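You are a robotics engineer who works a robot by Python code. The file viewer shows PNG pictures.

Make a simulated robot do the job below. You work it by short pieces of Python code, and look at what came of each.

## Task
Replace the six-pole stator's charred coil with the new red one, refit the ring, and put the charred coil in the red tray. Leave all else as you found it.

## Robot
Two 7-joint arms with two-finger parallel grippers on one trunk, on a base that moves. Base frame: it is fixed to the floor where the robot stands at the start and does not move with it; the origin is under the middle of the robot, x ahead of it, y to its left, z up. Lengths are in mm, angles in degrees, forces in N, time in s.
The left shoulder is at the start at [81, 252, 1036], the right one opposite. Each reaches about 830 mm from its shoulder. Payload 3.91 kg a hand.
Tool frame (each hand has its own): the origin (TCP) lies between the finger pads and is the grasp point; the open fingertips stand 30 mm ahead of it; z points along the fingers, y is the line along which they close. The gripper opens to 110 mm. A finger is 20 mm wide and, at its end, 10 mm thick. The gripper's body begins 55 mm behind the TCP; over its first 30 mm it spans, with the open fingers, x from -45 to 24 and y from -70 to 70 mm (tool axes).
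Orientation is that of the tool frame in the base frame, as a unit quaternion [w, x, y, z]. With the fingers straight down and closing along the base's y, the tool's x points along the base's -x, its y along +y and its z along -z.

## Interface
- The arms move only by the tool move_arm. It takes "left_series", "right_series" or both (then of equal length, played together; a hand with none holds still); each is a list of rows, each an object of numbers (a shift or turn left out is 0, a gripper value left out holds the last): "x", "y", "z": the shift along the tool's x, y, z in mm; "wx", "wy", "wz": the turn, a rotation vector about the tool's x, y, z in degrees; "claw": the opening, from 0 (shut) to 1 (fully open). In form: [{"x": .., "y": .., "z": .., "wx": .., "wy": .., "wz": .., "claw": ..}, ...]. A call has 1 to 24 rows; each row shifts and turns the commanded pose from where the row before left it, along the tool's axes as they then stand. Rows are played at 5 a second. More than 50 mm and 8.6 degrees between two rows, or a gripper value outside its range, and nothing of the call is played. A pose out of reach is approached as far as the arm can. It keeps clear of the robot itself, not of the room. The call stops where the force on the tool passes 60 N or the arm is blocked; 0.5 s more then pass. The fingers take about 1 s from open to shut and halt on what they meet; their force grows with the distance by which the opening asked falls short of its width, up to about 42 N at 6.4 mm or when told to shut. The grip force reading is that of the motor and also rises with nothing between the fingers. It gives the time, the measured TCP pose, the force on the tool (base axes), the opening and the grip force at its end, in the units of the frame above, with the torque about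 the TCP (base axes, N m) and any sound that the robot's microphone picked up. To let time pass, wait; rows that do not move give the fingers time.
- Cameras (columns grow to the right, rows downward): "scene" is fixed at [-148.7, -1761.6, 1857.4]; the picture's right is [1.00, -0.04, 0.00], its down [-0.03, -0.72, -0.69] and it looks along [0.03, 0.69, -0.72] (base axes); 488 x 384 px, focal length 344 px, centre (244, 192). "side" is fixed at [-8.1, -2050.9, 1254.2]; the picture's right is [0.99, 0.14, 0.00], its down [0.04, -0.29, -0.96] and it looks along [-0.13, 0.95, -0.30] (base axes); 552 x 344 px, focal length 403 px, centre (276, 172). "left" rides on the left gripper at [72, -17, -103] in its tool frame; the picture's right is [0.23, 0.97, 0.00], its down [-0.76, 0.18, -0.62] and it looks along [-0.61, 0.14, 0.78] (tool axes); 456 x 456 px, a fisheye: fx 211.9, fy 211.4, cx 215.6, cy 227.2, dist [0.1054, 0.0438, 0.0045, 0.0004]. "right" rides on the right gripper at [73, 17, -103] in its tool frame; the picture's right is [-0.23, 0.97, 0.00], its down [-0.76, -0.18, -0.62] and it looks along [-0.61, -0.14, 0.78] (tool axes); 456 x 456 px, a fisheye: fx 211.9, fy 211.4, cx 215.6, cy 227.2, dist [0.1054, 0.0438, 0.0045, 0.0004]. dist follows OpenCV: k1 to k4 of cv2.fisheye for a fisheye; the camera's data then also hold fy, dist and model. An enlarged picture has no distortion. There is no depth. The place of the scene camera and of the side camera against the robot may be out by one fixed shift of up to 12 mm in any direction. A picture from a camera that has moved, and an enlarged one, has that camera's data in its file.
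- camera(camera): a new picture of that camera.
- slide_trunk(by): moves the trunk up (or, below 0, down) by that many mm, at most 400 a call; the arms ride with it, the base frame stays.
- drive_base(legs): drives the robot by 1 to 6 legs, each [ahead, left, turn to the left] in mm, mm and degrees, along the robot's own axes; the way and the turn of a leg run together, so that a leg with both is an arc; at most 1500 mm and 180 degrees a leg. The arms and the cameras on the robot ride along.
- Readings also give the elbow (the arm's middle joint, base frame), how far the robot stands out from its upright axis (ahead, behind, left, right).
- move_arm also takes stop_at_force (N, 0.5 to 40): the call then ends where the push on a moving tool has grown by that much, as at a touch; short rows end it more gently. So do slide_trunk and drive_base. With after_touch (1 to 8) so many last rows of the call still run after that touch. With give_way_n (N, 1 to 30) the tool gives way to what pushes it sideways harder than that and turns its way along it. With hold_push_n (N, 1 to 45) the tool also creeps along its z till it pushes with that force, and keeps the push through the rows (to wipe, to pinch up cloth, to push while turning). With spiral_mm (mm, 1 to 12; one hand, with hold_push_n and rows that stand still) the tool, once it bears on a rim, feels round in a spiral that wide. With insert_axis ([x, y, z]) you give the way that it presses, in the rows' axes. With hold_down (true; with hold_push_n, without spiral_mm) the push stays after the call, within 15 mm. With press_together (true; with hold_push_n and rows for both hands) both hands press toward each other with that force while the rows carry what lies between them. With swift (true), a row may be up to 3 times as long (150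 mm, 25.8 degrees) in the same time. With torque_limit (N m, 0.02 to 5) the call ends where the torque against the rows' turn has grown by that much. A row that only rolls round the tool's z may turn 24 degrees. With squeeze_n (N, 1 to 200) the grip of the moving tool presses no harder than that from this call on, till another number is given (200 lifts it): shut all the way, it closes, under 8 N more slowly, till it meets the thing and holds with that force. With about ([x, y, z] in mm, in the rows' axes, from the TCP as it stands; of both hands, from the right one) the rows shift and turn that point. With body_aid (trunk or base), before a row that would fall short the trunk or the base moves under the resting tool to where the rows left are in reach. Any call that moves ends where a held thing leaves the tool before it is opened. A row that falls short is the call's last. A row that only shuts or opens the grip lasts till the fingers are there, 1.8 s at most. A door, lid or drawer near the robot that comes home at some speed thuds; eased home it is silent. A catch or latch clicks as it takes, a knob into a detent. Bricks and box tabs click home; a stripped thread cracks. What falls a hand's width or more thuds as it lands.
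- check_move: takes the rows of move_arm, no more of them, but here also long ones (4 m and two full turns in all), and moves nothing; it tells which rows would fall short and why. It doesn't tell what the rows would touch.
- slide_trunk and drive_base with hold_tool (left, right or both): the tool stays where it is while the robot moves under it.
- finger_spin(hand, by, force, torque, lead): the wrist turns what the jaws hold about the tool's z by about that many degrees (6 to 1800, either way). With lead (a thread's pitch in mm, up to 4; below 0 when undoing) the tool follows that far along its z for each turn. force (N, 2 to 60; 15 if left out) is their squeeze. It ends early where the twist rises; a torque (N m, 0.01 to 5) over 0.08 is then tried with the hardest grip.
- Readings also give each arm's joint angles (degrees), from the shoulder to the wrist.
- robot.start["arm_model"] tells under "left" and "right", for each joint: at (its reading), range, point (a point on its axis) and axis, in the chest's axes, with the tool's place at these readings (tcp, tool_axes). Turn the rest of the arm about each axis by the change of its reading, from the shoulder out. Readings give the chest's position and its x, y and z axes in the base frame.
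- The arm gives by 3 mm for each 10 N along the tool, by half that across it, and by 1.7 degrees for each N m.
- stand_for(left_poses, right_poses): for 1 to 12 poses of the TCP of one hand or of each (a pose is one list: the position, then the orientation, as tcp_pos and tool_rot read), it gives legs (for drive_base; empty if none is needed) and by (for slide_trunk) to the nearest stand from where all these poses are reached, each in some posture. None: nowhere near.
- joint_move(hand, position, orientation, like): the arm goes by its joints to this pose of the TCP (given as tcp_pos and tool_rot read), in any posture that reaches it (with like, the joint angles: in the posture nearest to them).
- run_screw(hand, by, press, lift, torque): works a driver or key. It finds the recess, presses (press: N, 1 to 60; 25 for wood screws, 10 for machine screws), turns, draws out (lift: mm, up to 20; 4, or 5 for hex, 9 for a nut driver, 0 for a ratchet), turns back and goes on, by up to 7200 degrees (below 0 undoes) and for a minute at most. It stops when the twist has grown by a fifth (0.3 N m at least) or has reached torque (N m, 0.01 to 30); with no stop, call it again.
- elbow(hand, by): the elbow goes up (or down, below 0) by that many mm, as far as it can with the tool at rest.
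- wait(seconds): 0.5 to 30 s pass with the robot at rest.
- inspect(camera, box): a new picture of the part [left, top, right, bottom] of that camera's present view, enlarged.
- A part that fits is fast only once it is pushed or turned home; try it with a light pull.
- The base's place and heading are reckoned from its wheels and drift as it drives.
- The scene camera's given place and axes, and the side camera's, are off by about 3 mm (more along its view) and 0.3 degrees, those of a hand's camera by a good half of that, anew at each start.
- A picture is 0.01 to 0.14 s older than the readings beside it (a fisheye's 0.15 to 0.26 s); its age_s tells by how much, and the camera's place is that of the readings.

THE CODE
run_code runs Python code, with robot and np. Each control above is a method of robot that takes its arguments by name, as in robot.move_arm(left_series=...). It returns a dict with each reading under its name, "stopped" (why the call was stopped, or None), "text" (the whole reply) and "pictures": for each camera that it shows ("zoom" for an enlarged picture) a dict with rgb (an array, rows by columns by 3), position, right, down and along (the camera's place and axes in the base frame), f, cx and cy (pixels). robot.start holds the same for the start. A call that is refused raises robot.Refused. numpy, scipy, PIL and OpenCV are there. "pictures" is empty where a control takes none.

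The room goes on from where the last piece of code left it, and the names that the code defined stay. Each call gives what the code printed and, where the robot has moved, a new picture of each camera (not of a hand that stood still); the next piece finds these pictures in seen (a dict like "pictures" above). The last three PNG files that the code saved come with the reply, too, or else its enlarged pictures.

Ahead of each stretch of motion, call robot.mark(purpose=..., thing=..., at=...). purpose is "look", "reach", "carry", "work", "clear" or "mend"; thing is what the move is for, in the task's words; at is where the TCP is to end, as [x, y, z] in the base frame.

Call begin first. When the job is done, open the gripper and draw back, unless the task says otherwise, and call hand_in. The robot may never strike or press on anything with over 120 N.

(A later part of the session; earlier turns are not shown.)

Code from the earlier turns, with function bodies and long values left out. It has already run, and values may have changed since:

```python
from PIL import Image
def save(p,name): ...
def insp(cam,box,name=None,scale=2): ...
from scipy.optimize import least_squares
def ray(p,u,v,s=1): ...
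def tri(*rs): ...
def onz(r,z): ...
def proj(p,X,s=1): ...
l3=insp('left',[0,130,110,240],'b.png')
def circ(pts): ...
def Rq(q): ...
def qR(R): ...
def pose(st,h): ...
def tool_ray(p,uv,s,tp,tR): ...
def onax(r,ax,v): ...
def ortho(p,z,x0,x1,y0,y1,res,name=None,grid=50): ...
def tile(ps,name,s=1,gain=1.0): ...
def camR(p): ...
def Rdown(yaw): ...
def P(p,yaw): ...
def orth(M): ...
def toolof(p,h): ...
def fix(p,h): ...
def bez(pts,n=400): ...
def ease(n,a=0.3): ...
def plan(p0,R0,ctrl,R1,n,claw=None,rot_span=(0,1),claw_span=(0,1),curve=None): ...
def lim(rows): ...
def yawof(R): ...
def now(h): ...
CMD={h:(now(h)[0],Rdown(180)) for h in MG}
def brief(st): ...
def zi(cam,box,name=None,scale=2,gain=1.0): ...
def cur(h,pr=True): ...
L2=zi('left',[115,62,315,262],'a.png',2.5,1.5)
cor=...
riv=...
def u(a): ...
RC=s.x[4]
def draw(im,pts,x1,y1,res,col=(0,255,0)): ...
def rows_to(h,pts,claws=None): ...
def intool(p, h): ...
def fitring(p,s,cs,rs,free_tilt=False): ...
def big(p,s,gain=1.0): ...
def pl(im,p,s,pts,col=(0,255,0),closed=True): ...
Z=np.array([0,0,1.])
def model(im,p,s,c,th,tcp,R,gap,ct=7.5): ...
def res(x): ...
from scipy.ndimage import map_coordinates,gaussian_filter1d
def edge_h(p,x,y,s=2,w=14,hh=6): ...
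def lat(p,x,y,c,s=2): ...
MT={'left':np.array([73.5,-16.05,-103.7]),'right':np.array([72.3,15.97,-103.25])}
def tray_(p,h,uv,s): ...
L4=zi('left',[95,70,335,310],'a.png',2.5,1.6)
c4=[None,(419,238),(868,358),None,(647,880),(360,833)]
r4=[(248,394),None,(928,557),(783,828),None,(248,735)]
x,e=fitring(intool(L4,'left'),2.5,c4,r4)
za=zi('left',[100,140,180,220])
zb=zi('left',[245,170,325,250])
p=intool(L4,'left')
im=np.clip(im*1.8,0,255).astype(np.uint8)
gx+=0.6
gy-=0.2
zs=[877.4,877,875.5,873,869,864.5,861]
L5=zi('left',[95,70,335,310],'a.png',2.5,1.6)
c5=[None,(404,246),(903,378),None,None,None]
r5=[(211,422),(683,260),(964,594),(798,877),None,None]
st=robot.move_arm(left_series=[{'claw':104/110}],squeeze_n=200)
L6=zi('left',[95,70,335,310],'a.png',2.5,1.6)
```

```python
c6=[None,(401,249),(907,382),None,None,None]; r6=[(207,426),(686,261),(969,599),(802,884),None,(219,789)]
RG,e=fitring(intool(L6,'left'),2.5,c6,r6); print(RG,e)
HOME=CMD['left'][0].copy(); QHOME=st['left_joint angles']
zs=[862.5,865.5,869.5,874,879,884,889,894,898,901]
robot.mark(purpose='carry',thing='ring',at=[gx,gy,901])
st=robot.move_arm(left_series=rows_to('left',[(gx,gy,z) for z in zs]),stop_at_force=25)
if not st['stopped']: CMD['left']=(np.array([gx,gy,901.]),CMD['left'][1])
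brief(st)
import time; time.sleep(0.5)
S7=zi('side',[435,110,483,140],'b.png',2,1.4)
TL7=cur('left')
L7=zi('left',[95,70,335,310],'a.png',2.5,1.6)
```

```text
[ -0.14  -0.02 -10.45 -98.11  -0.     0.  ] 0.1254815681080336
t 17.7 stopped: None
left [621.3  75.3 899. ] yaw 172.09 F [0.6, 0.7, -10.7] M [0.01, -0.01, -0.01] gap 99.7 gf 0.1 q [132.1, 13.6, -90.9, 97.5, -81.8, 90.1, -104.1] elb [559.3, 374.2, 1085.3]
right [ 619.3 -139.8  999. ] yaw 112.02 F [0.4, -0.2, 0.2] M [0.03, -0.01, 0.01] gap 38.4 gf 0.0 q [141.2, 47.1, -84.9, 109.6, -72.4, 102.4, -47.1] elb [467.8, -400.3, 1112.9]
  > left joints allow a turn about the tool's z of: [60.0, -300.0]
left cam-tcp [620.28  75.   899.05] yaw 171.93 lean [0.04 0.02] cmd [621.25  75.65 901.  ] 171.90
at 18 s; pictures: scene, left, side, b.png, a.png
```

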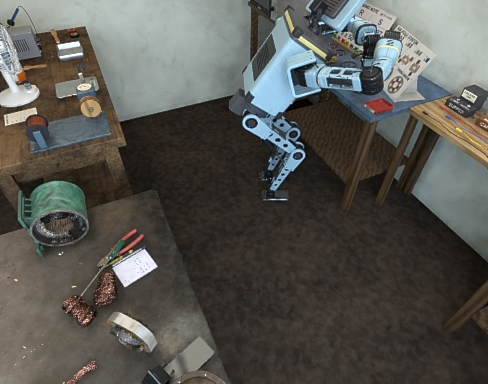

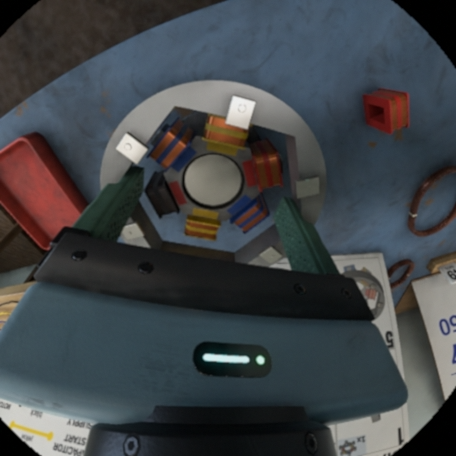

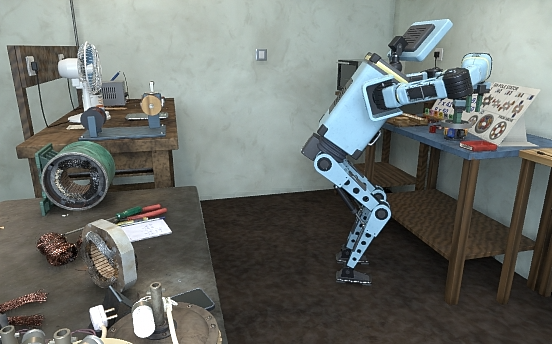

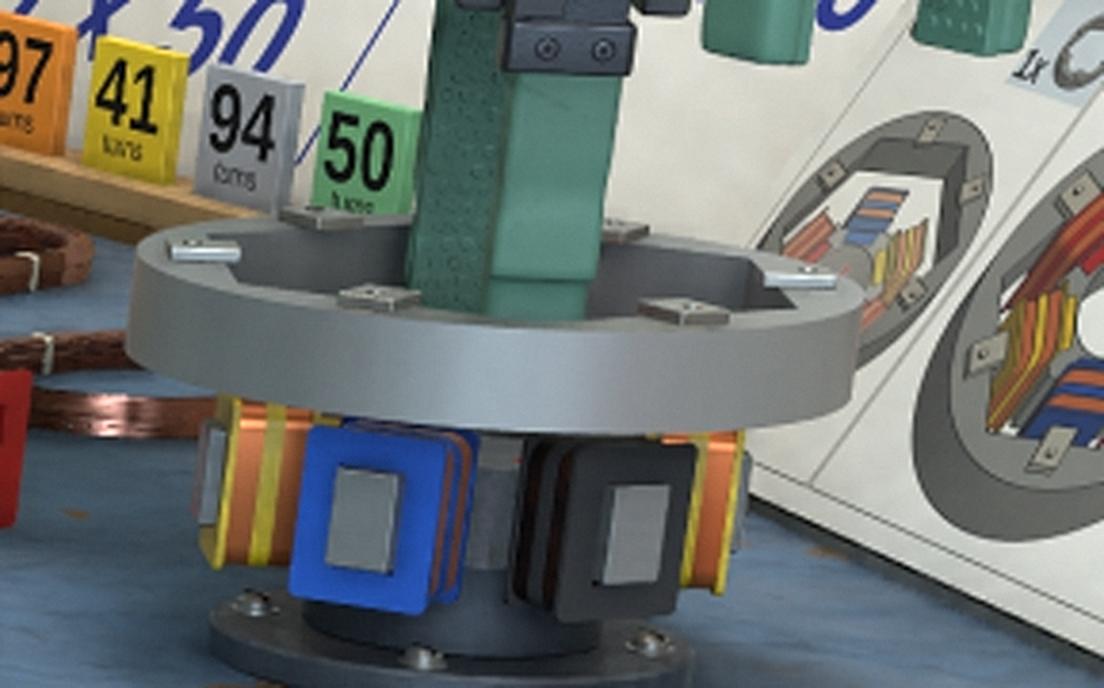

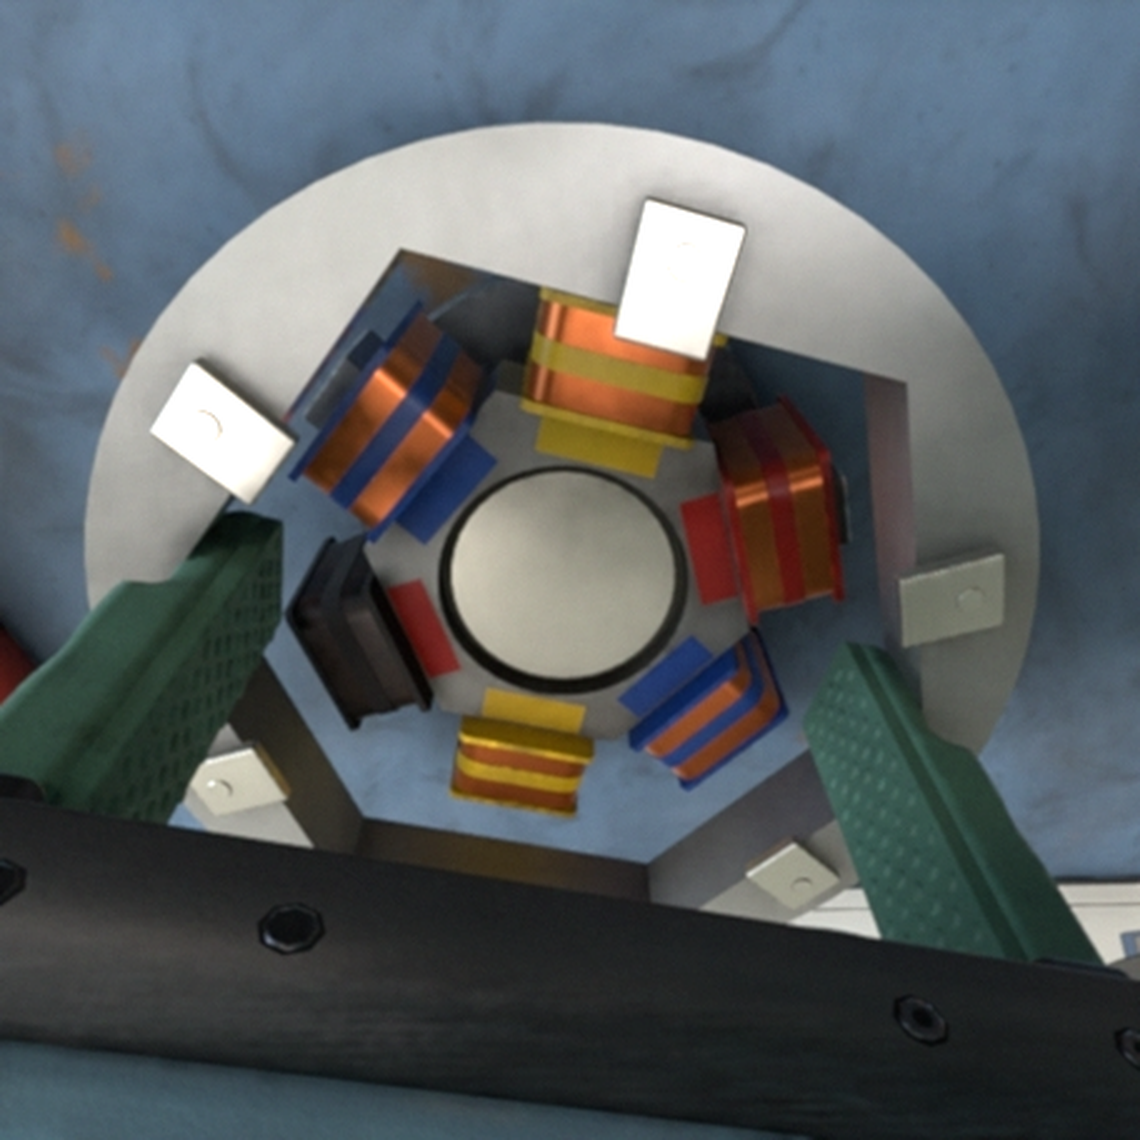

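```python
RT=zi('right',[190,70,315,195],'c.png',2,1.3)
UP=CMD['left'][0].copy()
SC=np.array([621.5,75.5,850.]); PA=-68.2
tl=np.array([615,410,920.]); tr=SC+45.5*u(PA)+52*Z
rl=plan(*CMD['left'],[UP+[0,10,35],(617,250,925),tl],CMD['left'][1],14,claw=1.0)
rr=[dict(x=0.,y=0.,z=0.,wx=0.,wy=0.,wz=0.)]*4+plan(*CMD['right'],[tr+[0,0,85],tr],Rdown(PA+180),10)
print(lim(rl),lim(rr)); ck=robot.check_move(left_series=rl,right_series=rr)['text']; print(ck)
if 'every row' in ck:
    robot.mark(purpose='carry',thing='ring',at=tl.tolist())
    st=robot.move_arm(left_series=rl,right_series=rr)
    CMD['left']=(tl,CMD['left'][1]);CMD['right']=(tr,Rdown(PA+180))
    brief(st); time.sleep(0.5); cur('left');cur('right')
    R8=zi('right',[115,40,315,240],'a.png',2.5,1.6)
    L8=zi('left',[95,70,335,310],'b.png',2.5,1.6)
```

```text
(np.float64(34.81396201554773), np.float64(0.0)) (np.float64(31.34744334487264), np.float64(0.0143))
every row is in reach
t 21.0 stopped: None
left [613.9 409.7 916.8] yaw 172.09 F [0.2, 0.3, -9.7] M [0.0, 0.01, 0.0] gap 99.6 gf 0.1 q [132.5, 65.9, -88.1, 114.7, -82.6, 97.6, -138.7] elb [394.3, 621.4, 1063.7]
right [636.9  34.6 902.7] yaw 112.02 F [0.4, -0.6, -0.1] M [-0.02, 0.0, -0.05] gap 38.4 gf 0.1 q [132.2, 20.2, -90.9, 99.4, -81.8, 90.6, -32.9] elb [548.5, -262.9, 1085.1]
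  > left joints allow a turn about the tool's z of: [30.0, -310.0]
  > right joints allow a turn about the tool's z of: [220.0, -140.0]
left cam-tcp [614.15 407.43 917.83] yaw 171.97 lean [ 0.02 -0.05] cmd [615. 410. 920.] 171.90
right cam-tcp [637.84  35.25 902.71] yaw 111.86 lean [0.06 0.24] cmd [638.4   33.25 902.  ] 111.80
at 25 s; pictures: scene, right, left, side, c.png, a.png, b.png
```

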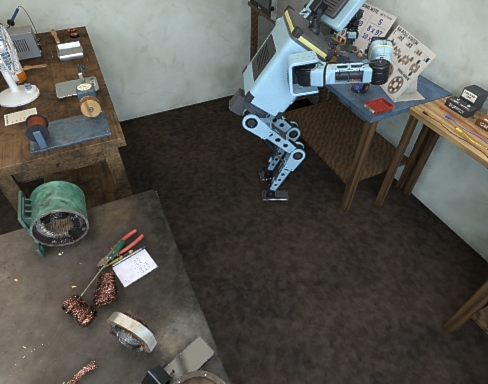

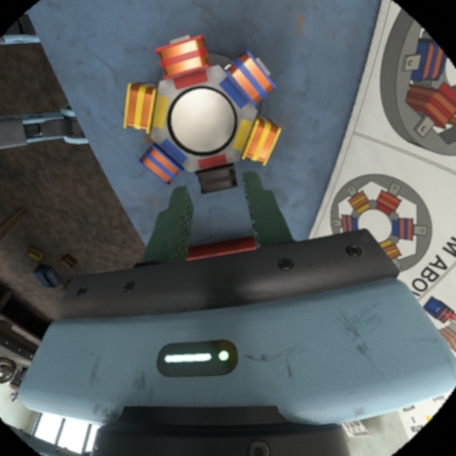

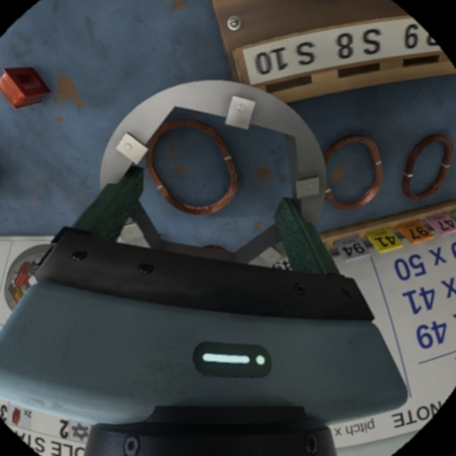

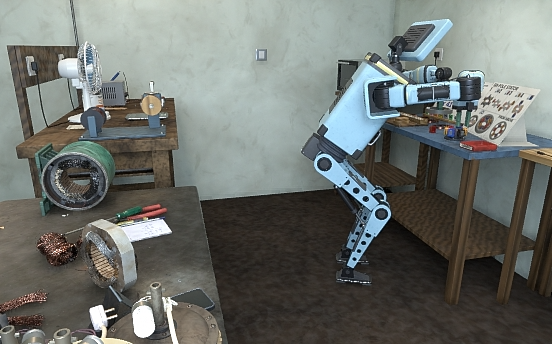

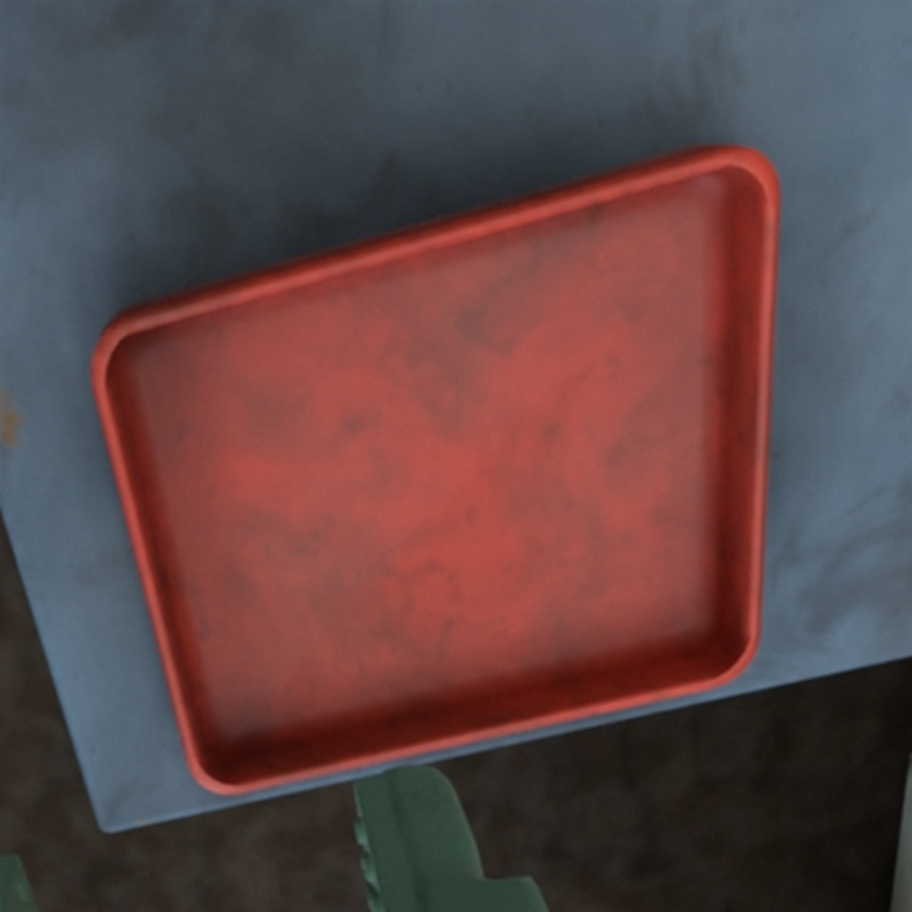

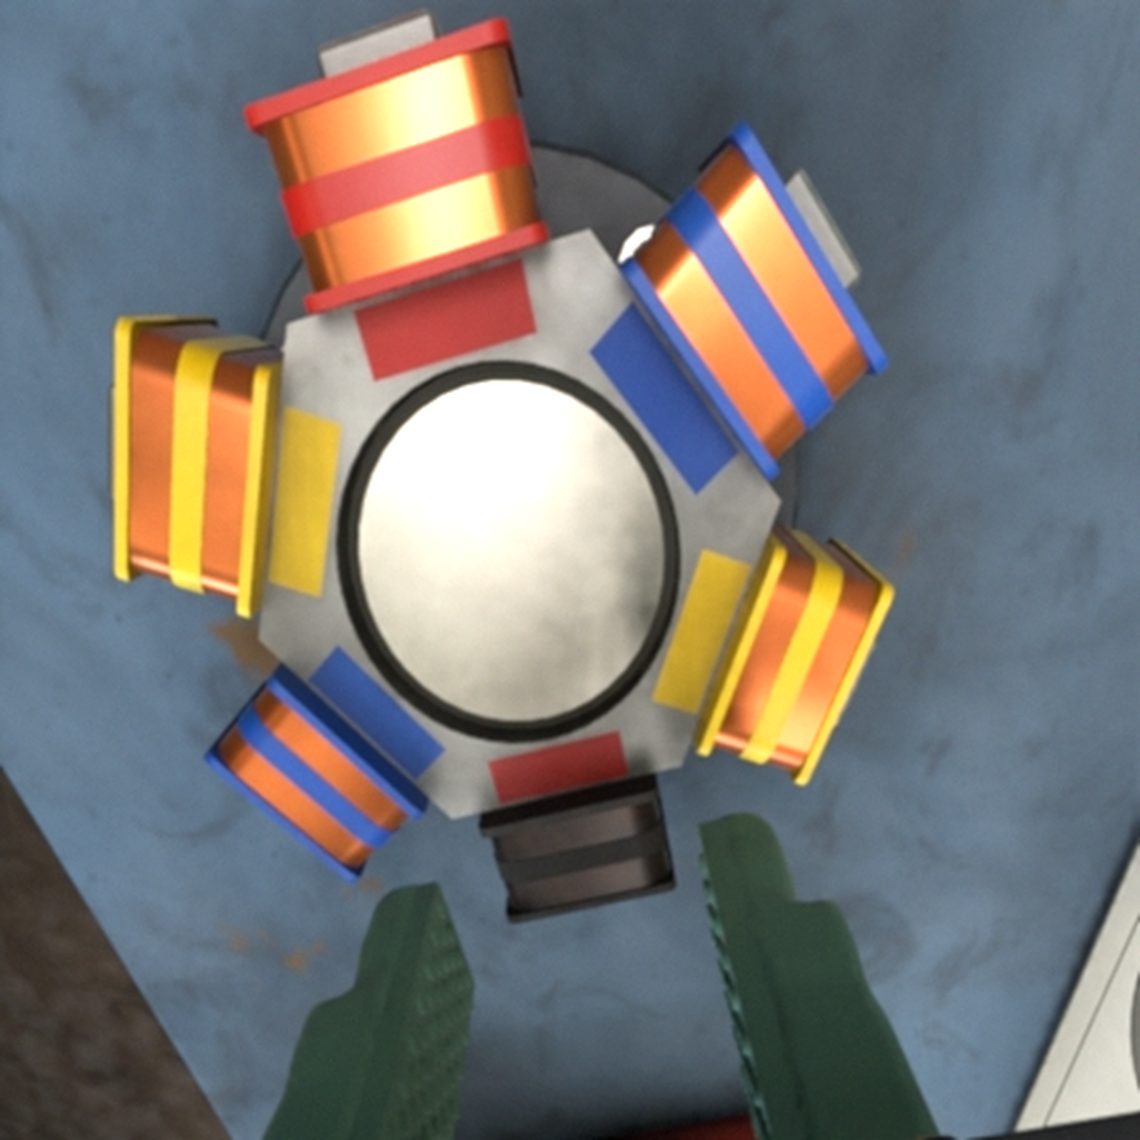

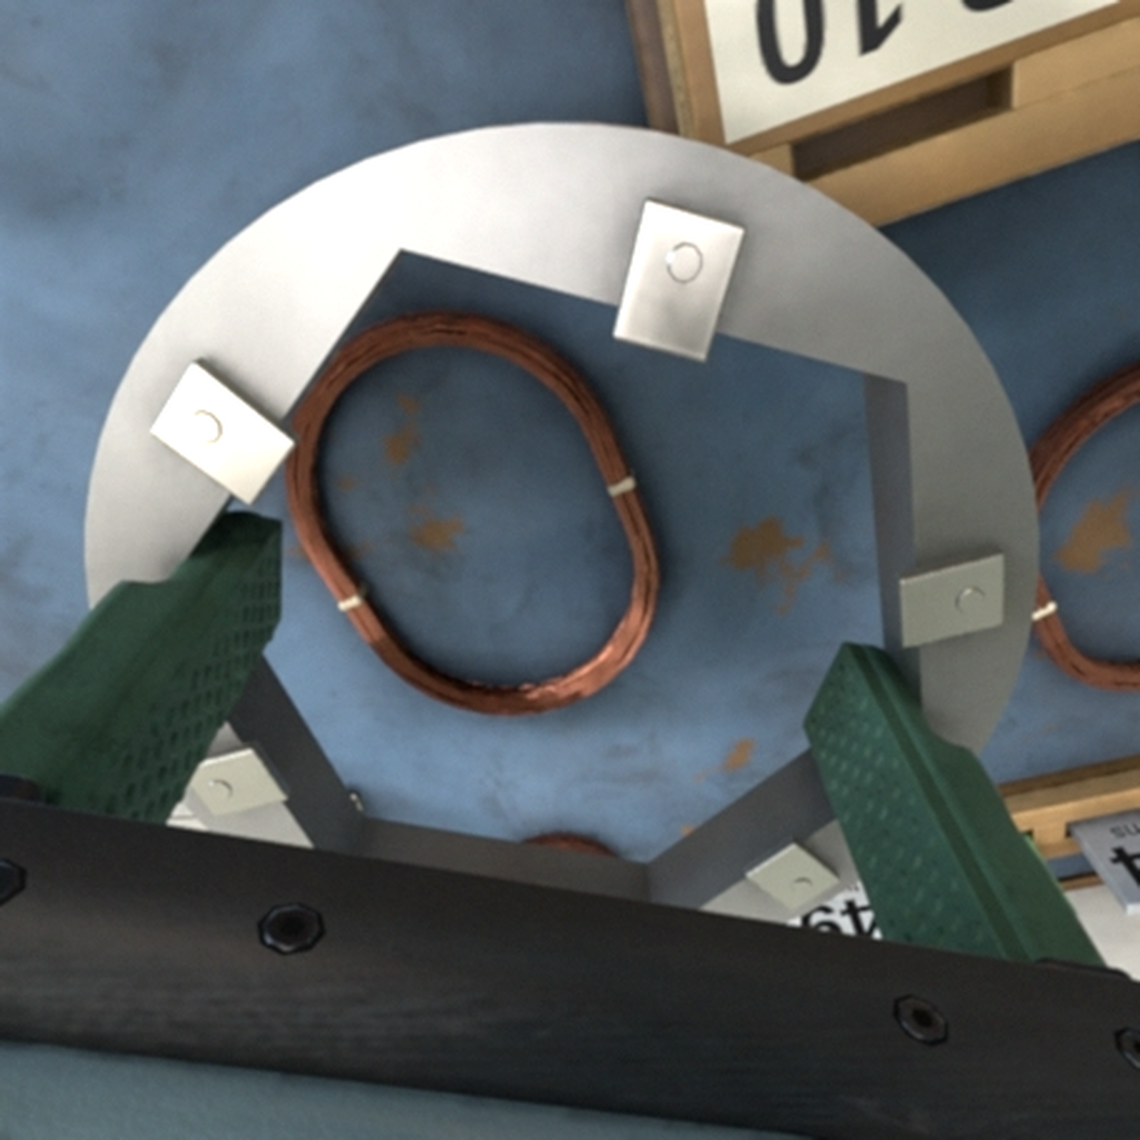

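```python
def fithub(p,s,obs,x0,dims=None):
    def res(x):
        ri,w=dims if dims is not None else x[4:6]; out=[]
        for k,(a,b) in obs.items():
            for uv,sg in ((a,1),(b,-1)):
                X=x[:3]+ri*u(x[3]+60*k)+sg*w*u(x[3]+60*k+90); o,d=ray(p,*uv,s); out+=list(np.cross(X-o,d))
        if dims is None: out.append((x[2]-x0[2])*100)
        return out
    r=least_squares(res,x0); return r.x,np.sqrt((r.fun**2).mean())
pL2=intool(L2,'left'); rg2=fitring(pL2,2.5,cor['L2'],riv['L2'])[0]; print(rg2)
oL2={4:((540,552),(683,586)),3:((713,616),(738,741)),2:((726,780),(636,857)),1:((598,866),(479,843)),0:((446,820),(402,711)),5:((406,667),(494,567))}
x,e=fithub(pL2,2.5,oL2,np.r_[rg2[:2],rg2[2]+0.2,PA,25.5,10.5]); print(x,e); DIMS=x[4:6]; hubL2=x[:4]
oR8={3:((375,380),(537,331)),2:((591,351),(696,493)),1:((703,549),(653,702)),0:((618,731),(489,761)),5:((445,749),(338,648)),4:((321,597),(340,424))}
pR8=intool(R8,'right'); x,e=fithub(pR8,2.5,oR8,[-17,42,-52,PA],DIMS); print(x,e)
def edgefit(p,segf,x0,win=(4,2.5,2),prior=None,minG=1.5):
    im=np.asarray(p['rgb']).astype(float); x=np.array(x0,float)
    for w in win:
        obs=[]
        for i,(a,b) in enumerate(segf(x)):
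            ua,ub=proj(p,[a,b]); t=ub-ua; Ln=np.linalg.norm(t); t/=Ln; n=np.array([-t[1],t[0]])
            for f in np.linspace(0.12,0.88,max(3,int(Ln/5))):
                c=ua+(ub-ua)*f
                if not(3<c[0]<im.shape[1]-4 and 3<c[1]<im.shape[0]-4): continue
                ss=np.arange(-w-2,w+2.01,0.1); pr=0
                for dt in (-1,0,1):
                    q=c+ss[:,None]*n+dt*t; pr=pr+np.array([map_coordinates(im[:,:,ch],[q[:,1],q[:,0]],order=1,mode='nearest') for ch in range(3)])/3
                g=np.linalg.norm(gaussian_filter1d(pr,7,axis=1,order=1),axis=0)*10; g[:20]=0; g[-20:]=0; j=np.argmax(g)
                if g[j]>minG and 21<j<len(ss)-22: obs.append((i,c+ss[j]*n))
        def res(x):
            sg=segf(x); uv=proj(p,np.array(sg).reshape(-1,3)).reshape(-1,2,2); out=[]
            for i,q in obs:
                t=uv[i,1]-uv[i,0]; t=t/np.linalg.norm(t); v=q-uv[i,0]; out.append(t[0]*v[1]-t[1]*v[0])
            return np.r_[out,prior(x) if prior else []]
        r=least_squares(res,x,loss='soft_l1',f_scale=0.3); x=r.x
    return x,float(np.median(np.abs(r.fun))),len(obs)
def hubsegs(x,ks=range(6),dims=None):
    ri,w=DIMS if dims is None else dims; out=[]
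    for k in ks:
        a=u(x[3]+60*k);b=u(x[3]+60*k+90);c=x[:3]
        out+=[(c+ri*a+w*b,c+ri*a-w*b),(c+ri*a+w*b,c+(ri+5)*a+w*b),(c+ri*a-w*b,c+(ri+5)*a-w*b)]
    return out
y,e,n=edgefit(pL2,lambda x:hubsegs(x,dims=x[4:6]),np.r_[hubL2,DIMS],prior=lambda x:[(x[2]-hubL2[2])*100]); print(y,e,n); DIMS=y[4:6]; hubL2=y[:4]
H8,e,n=edgefit(pR8,hubsegs,x); print(H8,e,n,'radial',-H8[:3]@u(H8[3]),'tang',-H8[:3]@u(H8[3]+90))
def coilsegs(c,a,hw=14.7,ht=8.9):
    A_,B_=u(a),u(a+90); q=[c+i*ht*A_+j*hw*B_ for i,j in ((1,1),(1,-1),(-1,-1),(-1,1))]; return q
im=big(pR8,2.5,1.6)
for k in range(6): pl(im,pR8,2.5,coilsegs(H8[:3]+43.6*u(H8[3]+60*k)+7*Z,H8[3]+60*k))
for sy in (1,-1): pl(im,pR8,2.5,[CMD['right'][1]@np.array([a,sy*(19.7+b),30]) for a,b in ((10,0),(-10,0),(-10,10),(10,10))],(255,0,255))
Image.fromarray(im).save('a.png')
for a,b in [((100,335),(325,282)),((768,143),(608,655)),((755,676),(370,688)),((200,797),(45,335))]:
    print(tri(ray(RT,*a,2),ray(fix(l3,'left'),*b,2)))
```

```text
[ -2.26   0.93 -50.12 -98.17  -0.     0.  ]
[ -1.94   1.09 -49.92 -68.17  26.08  10.87] 0.14297699201322137
[-16.72  41.44 -51.79 -67.87] 0.1190226363749458
[ -2.09   0.94 -49.92 -68.14  24.4   10.95] 0.20451419305288177 75
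[-16.78  41.67 -51.04 -67.89] 0.4664721382681991 87 radial 44.921962517472025 tang -0.14101412818197945
(array([ 593.15, -105.97,  821.86]), [3.3, 3.3])
(array([708.02, -56.79, 827.92]), [0.6, 0.6])
(array([ 746.23, -146.61,  825.94]), [1.6, 1.6])
(array([ 629.18, -197.61,  819.19]), [1.5, 1.5])
at 25 s; pictures: a.png
```

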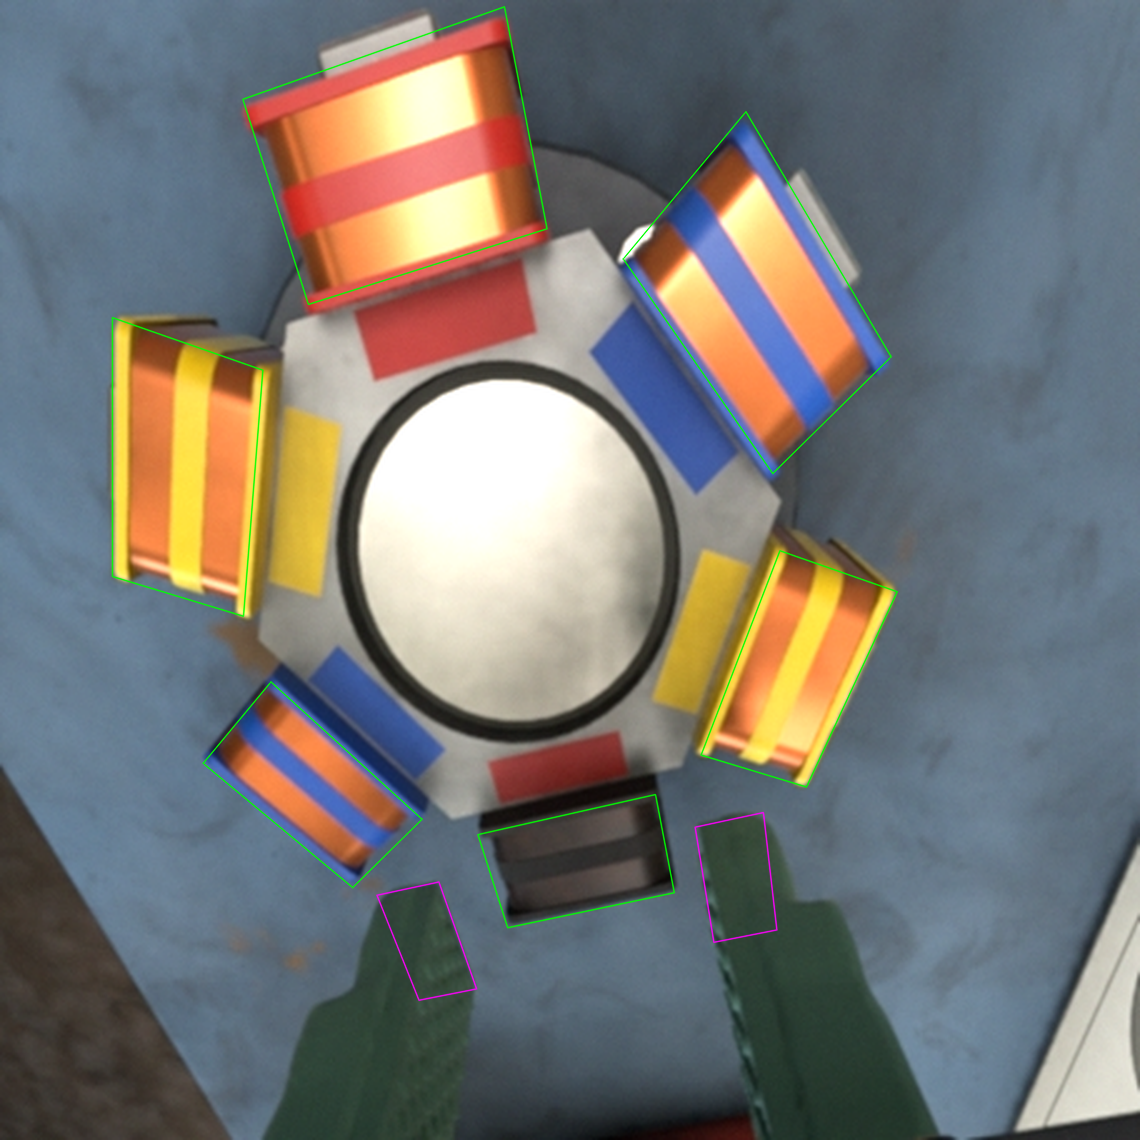

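```python
def chroma(p):
    q=dict(p); im=np.asarray(p['rgb']).astype(float); q['rgb']=im-im.mean(2,keepdims=True); return q
y,e,n=edgefit(chroma(pL2),lambda x:hubsegs(x,dims=x[4:6]),np.r_[hubL2,26.08,10.87],win=(2,1.5),prior=lambda x:[(x[2]-hubL2[2])*100]); print(y,e,n); DIMS=y[4:6]; hubL2=y[:4]
MT['right'][1]=15.7; pR8=intool(R8,'right')
H8,e,n=edgefit(chroma(pR8),hubsegs,[-17,41.4,-51.8,-67.9],win=(3,2,1.5)); print(H8,e,n,'radial',-H8[:3]@u(H8[3]),'tang',-H8[:3]@u(H8[3]+90))
PA=-68.0
HR=CMD['right'][0]+H8[:3]; print('hub in right frame',HR)
g=HR+45.3*u(PA)+13.8*Z
rr=plan(*CMD['right'],[g+28*Z,g],Rdown(PA+180),8,claw=35.2/110)
robot.mark(purpose='reach',thing='charred coil',at=g.tolist())
st=robot.move_arm(right_series=rr,stop_at_force=8); brief(st)
if not st['stopped']:
    CMD['right']=(g,Rdown(PA+180))
    st=robot.move_arm(right_series=[{'claw':0}],squeeze_n=20); brief(st)
R9=zi('right',[105,45,325,265],'a.png',2.5,1.6)
S9=zi('side',[441,117,476,139],'b.png',2,1.4)
```

```text
[ -2.04   0.92 -49.92 -68.13  25.86  10.95] 0.09538046748838269 94
[-17.04  41.47 -51.2  -67.9 ] 0.09899135089388988 111 radial 44.834653431577905 tang 0.17860697088989172
hub in right frame [621.36  74.73 850.8 ]
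t 28.7 stopped: None
left [614.2 409.3 917.3] yaw 172.09 F [0.0, -0.5, -11.2] M [0.03, -0.01, -0.01] gap 99.6 gf 0.0 q [132.6, 65.8, -88.1, 114.6, -82.5, 97.7, -138.6] elb [393.5, 620.9, 1061.2]
right [639.4  32.2 864.5] yaw 112.02 F [0.6, -0.2, 0.3] M [-0.02, 0.01, 0.0] gap 35.3 gf 0.1 q [129.7, 20.5, -94.1, 100.1, -84.9, 86.9, -32.8] elb [552.1, -263.7, 1067.8]
  > right joints allow a turn about the tool's z of: [230.0, -140.0]
t 30.1 stopped: None
left [614.2 409.2 917.3] yaw 172.09 F [-0.1, -0.2, -10.7] M [0.0, 0.03, 0.01] gap 99.6 gf 0.1 q [132.6, 65.8, -88.1, 114.6, -82.5, 97.7, -138.6] elb [393.5, 620.9, 1061.2]
right [638.4  32.2 865.3] yaw 112.02 F [1.4, -0.6, 0.8] M [0.01, -0.02, -0.01] gap 29.4 gf 20.3 q [129.7, 20.5, -94.1, 100.1, -84.8, 87.1, -32.7] elb [551.8, -262.6, 1067.1]
  > right joints allow a turn about the tool's z of: [230.0, -140.0]
at 33 s; pictures: scene, right, side, a.png, b.png
```

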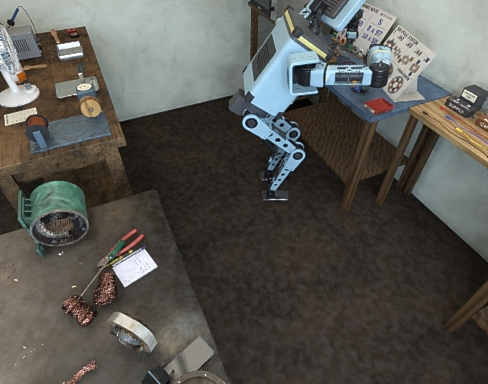

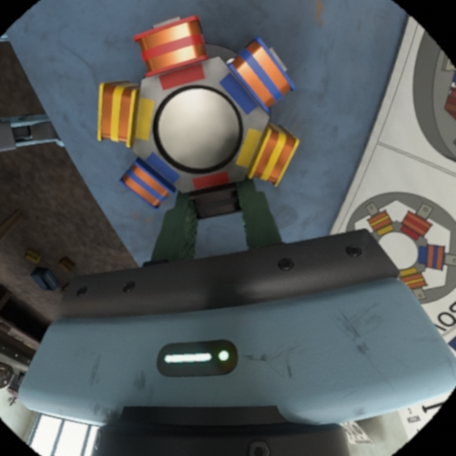

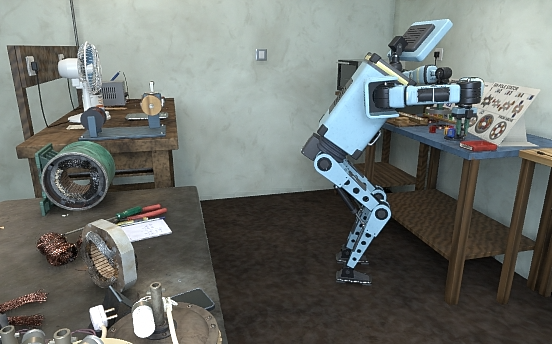

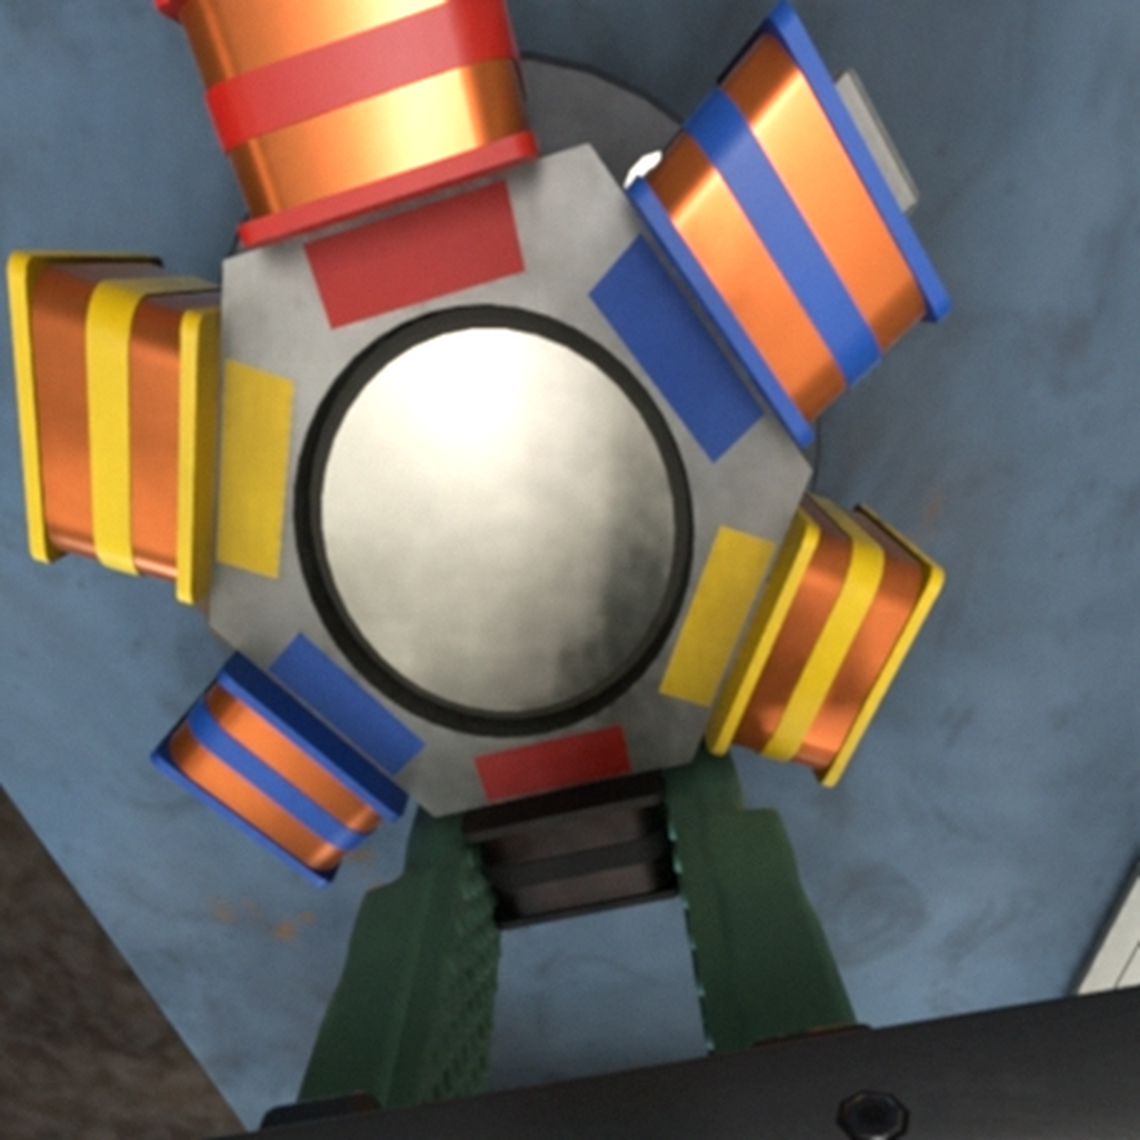

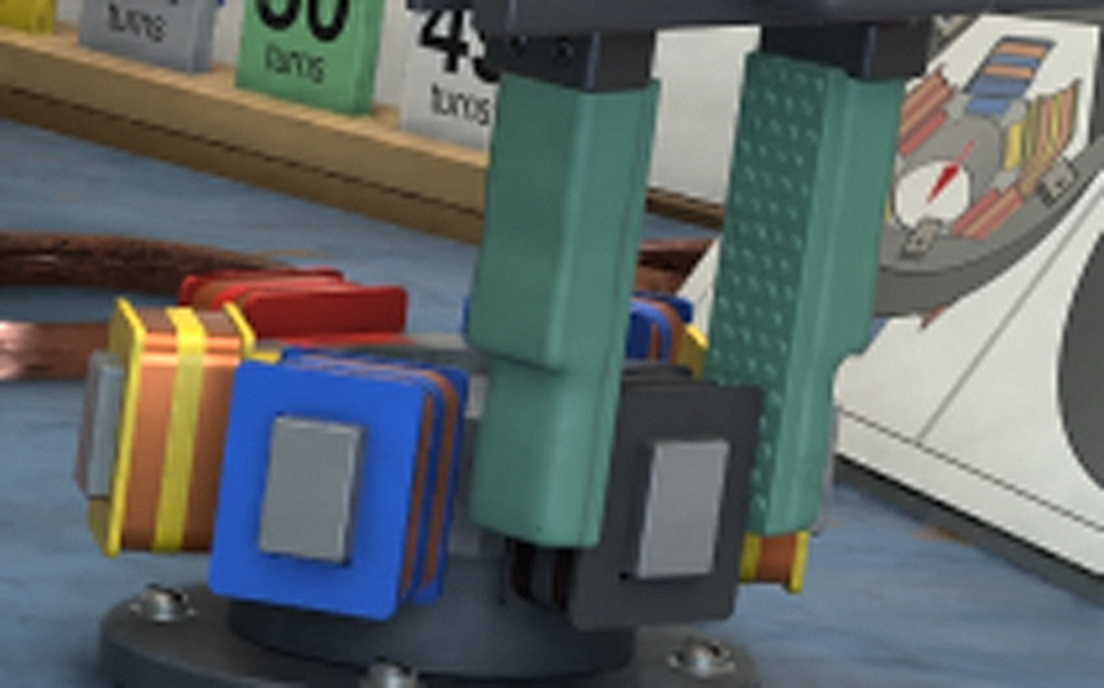

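```python
pR9=intool(R9,'right')
H9,e,n=edgefit(chroma(pR9),hubsegs,np.r_[HR-g,PA],win=(6,3,2,1.5)); print(H9,e,n,'radial',-H9[:3]@u(H9[3]),'tang',-H9[:3]@u(H9[3]+90))
R9z=zi('right',[180,160,255,235],'c.png',2,2.5)
GOLD=g.copy()
tc=[onz(ray(RT,*a,2),820) for a in [(100,335),(775,143),(755,676),(200,797)]]; TC=np.mean(tc,0); print(tc,TC)
robot.mark(purpose='work',thing='charred coil',at=(g+25*u(PA)).tolist())
st=robot.move_arm(right_series=rows_to('right',[g+d*u(PA)+0.3*Z for d in (2,6,10.5,15,20,25)]),stop_at_force=15); brief(st)
if not st['stopped']:
    CMD['right']=(g+25*u(PA)+0.3*Z,CMD['right'][1]); p0=CMD['right'][0]
    t=np.array([TC[0],TC[1],853.])
    rr=plan(*CMD['right'],[p0+45*u(PA)+15*Z,t+[0,5,75],t],CMD['right'][1],9); print(lim(rr))
    robot.mark(purpose='carry',thing='charred coil',at=[t[0],t[1],844])
    st=robot.move_arm(right_series=rr); brief(st)
    if not st['stopped']: CMD['right']=(t,CMD['right'][1])
    S10=zi('side',[440,115,504,155],'b.png',2,1.4)
```

```text
[-17.92  43.22 -14.13 -67.77] 0.09508856042654568 125 radial 46.78878611187005 tang 0.23964327078221104
[array([ 595.8 , -104.29,  820.  ]), array([712.75, -55.94, 820.  ]), array([ 750.8 , -147.57,  820.  ]), array([ 630.27, -196.24,  820.  ])] [ 672.41 -126.01  820.  ]
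t 37.2 stopped: None
left [614.2 409.3 917.3] yaw 172.09 F [-0.7, 0.1, -9.7] M [-0.03, -0.03, 0.0] gap 99.6 gf 0.1 q [132.6, 65.8, -88.1, 114.6, -82.5, 97.7, -138.6] elb [393.5, 620.9, 1061.2]
right [646.7   9.5 866.3] yaw 112.02 F [-0.4, 0.7, -0.1] M [0.01, 0.01, -0.01] gap 29.4 gf 20.1 q [129.6, 23.8, -94.0, 100.6, -85.0, 87.4, -35.6] elb [544.7, -281.5, 1064.1]
  > right joints allow a turn about the tool's z of: [210.0, -130.0]
(np.float64(26.600128093112637), np.float64(0.0))
t 39.8 stopped: None
left [614.2 409.3 917.3] yaw 172.09 F [0.2, -0.3, -10.5] M [0.01, 0.01, 0.02] gap 99.6 gf 0.0 q [134.5, 65.8, -90.7, 114.6, -82.1, 96.7, -138.7] elb [391.7, 619.7, 1069.6]
right [ 670.9 -126.5  855.6] yaw 112.18 F [-0.2, -0.6, 0.4] M [0.02, -0.01, 0.01] gap 29.4 gf 20.4 q [128.2, 42.8, -94.9, 103.8, -87.1, 87.5, -51.4] elb [493.7, -379.2, 1053.6]
  > right joints allow a turn about the tool's z of: [220.0, -120.0]
at 41 s; pictures: scene, right, side, c.png, b.png
```

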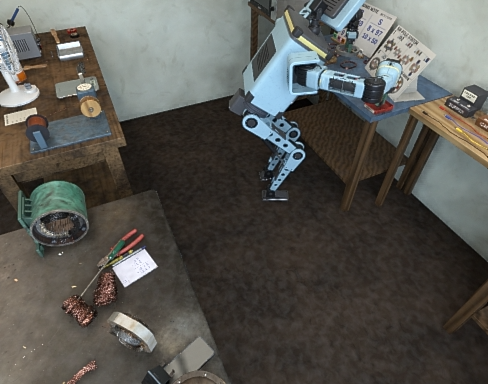

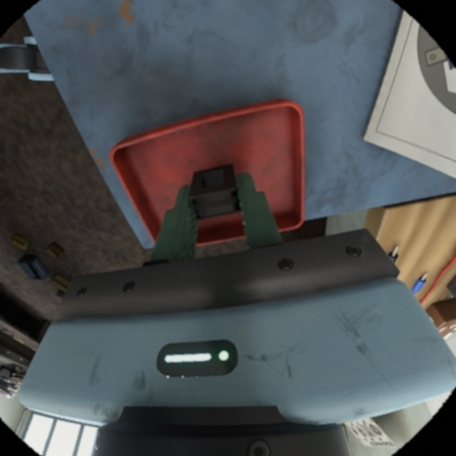

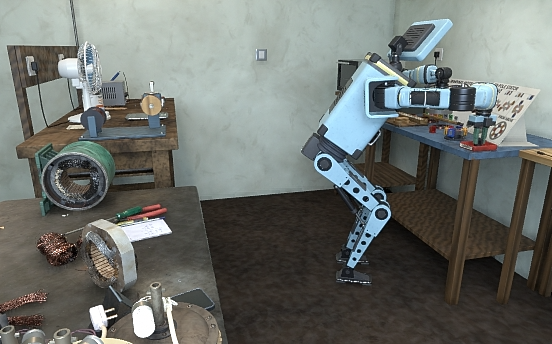

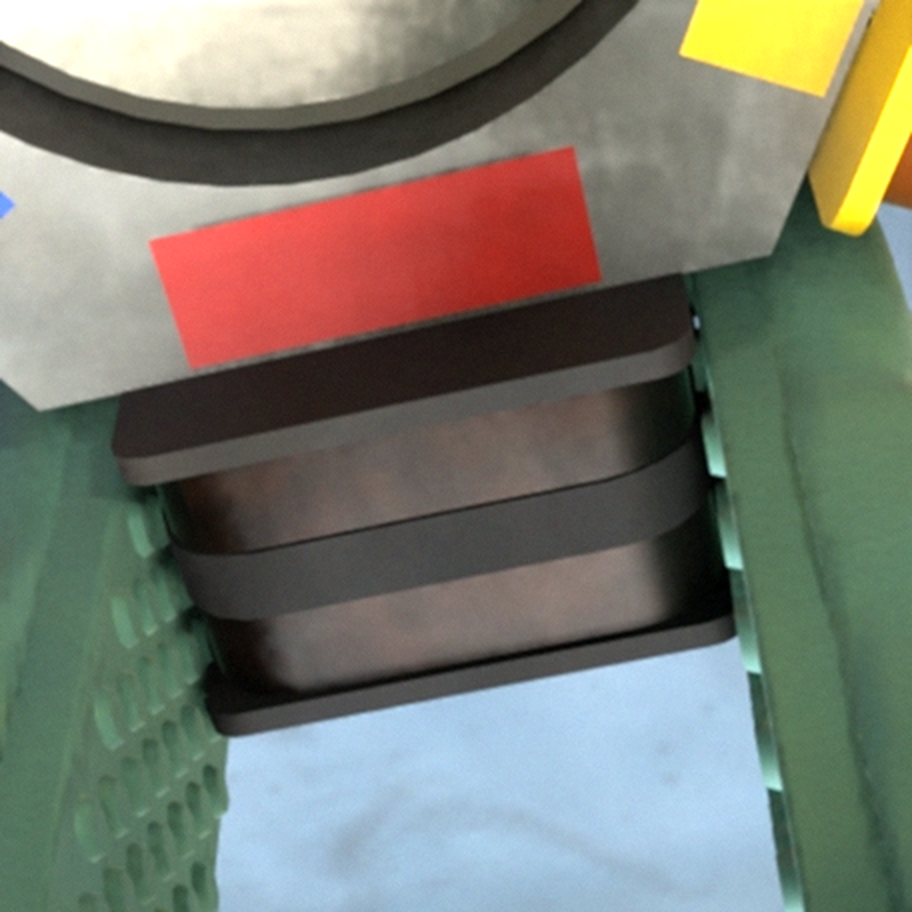

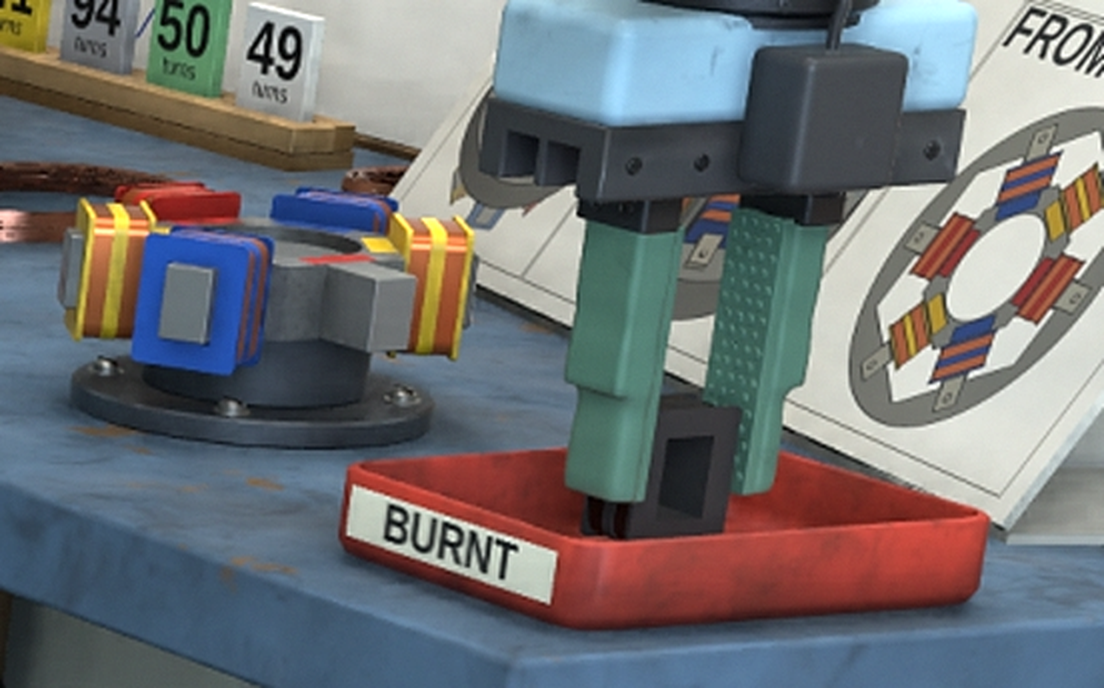

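```python
R10z=zi('right',[180,155,255,230],'c.png',2,3.0)
robot.mark(purpose='carry',thing='charred coil',at=[t[0],t[1],844])
st=robot.move_arm(right_series=rows_to('right',[t-d*Z for d in (3,6,8,10,12,14,16,18,20)]),stop_at_force=3); brief(st); cur('right')
S11=zi('side',[440,115,504,155],'b.png',2,1.4)
```

```text
t 44.9 stopped: stopped in row 4 (right hand): the force on the tool changed by as much as was asked; the commanded pose now lies on the row's line, as far along as the tool got
left [614.1 410.4 912.8] yaw 172.09 F [0.2, -0.6, -9.8] M [0.02, -0.02, -0.02] gap 99.9 gf 0.0 q [134.1, 65.9, -90.8, 114.7, -82.5, 96.3, -138.8] elb [393.8, 620.6, 1066.0]
right [ 672.9 -125.5  848.4] yaw 112.02 F [-0.7, -1.4, 1.4] M [0.0, -0.01, -0.01] gap 29.4 gf 20.5 q [127.5, 42.7, -95.0, 103.5, -87.8, 87.0, -51.5] elb [496.0, -379.1, 1053.0]
  > right joints allow a turn about the tool's z of: [220.0, -120.0]
  > stopped in row 4 (right hand): the force on the tool changed by as much as was asked; the commanded pose now lies on the row's line, as far along as the tool got
right cam-tcp [ 672.77 -126.26  848.16] yaw 111.91 lean [0.04 0.11] cmd [ 672.41 -126.01  853.  ] 112.00
at 47 s; pictures: scene, right, left, side, c.png, b.png
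```

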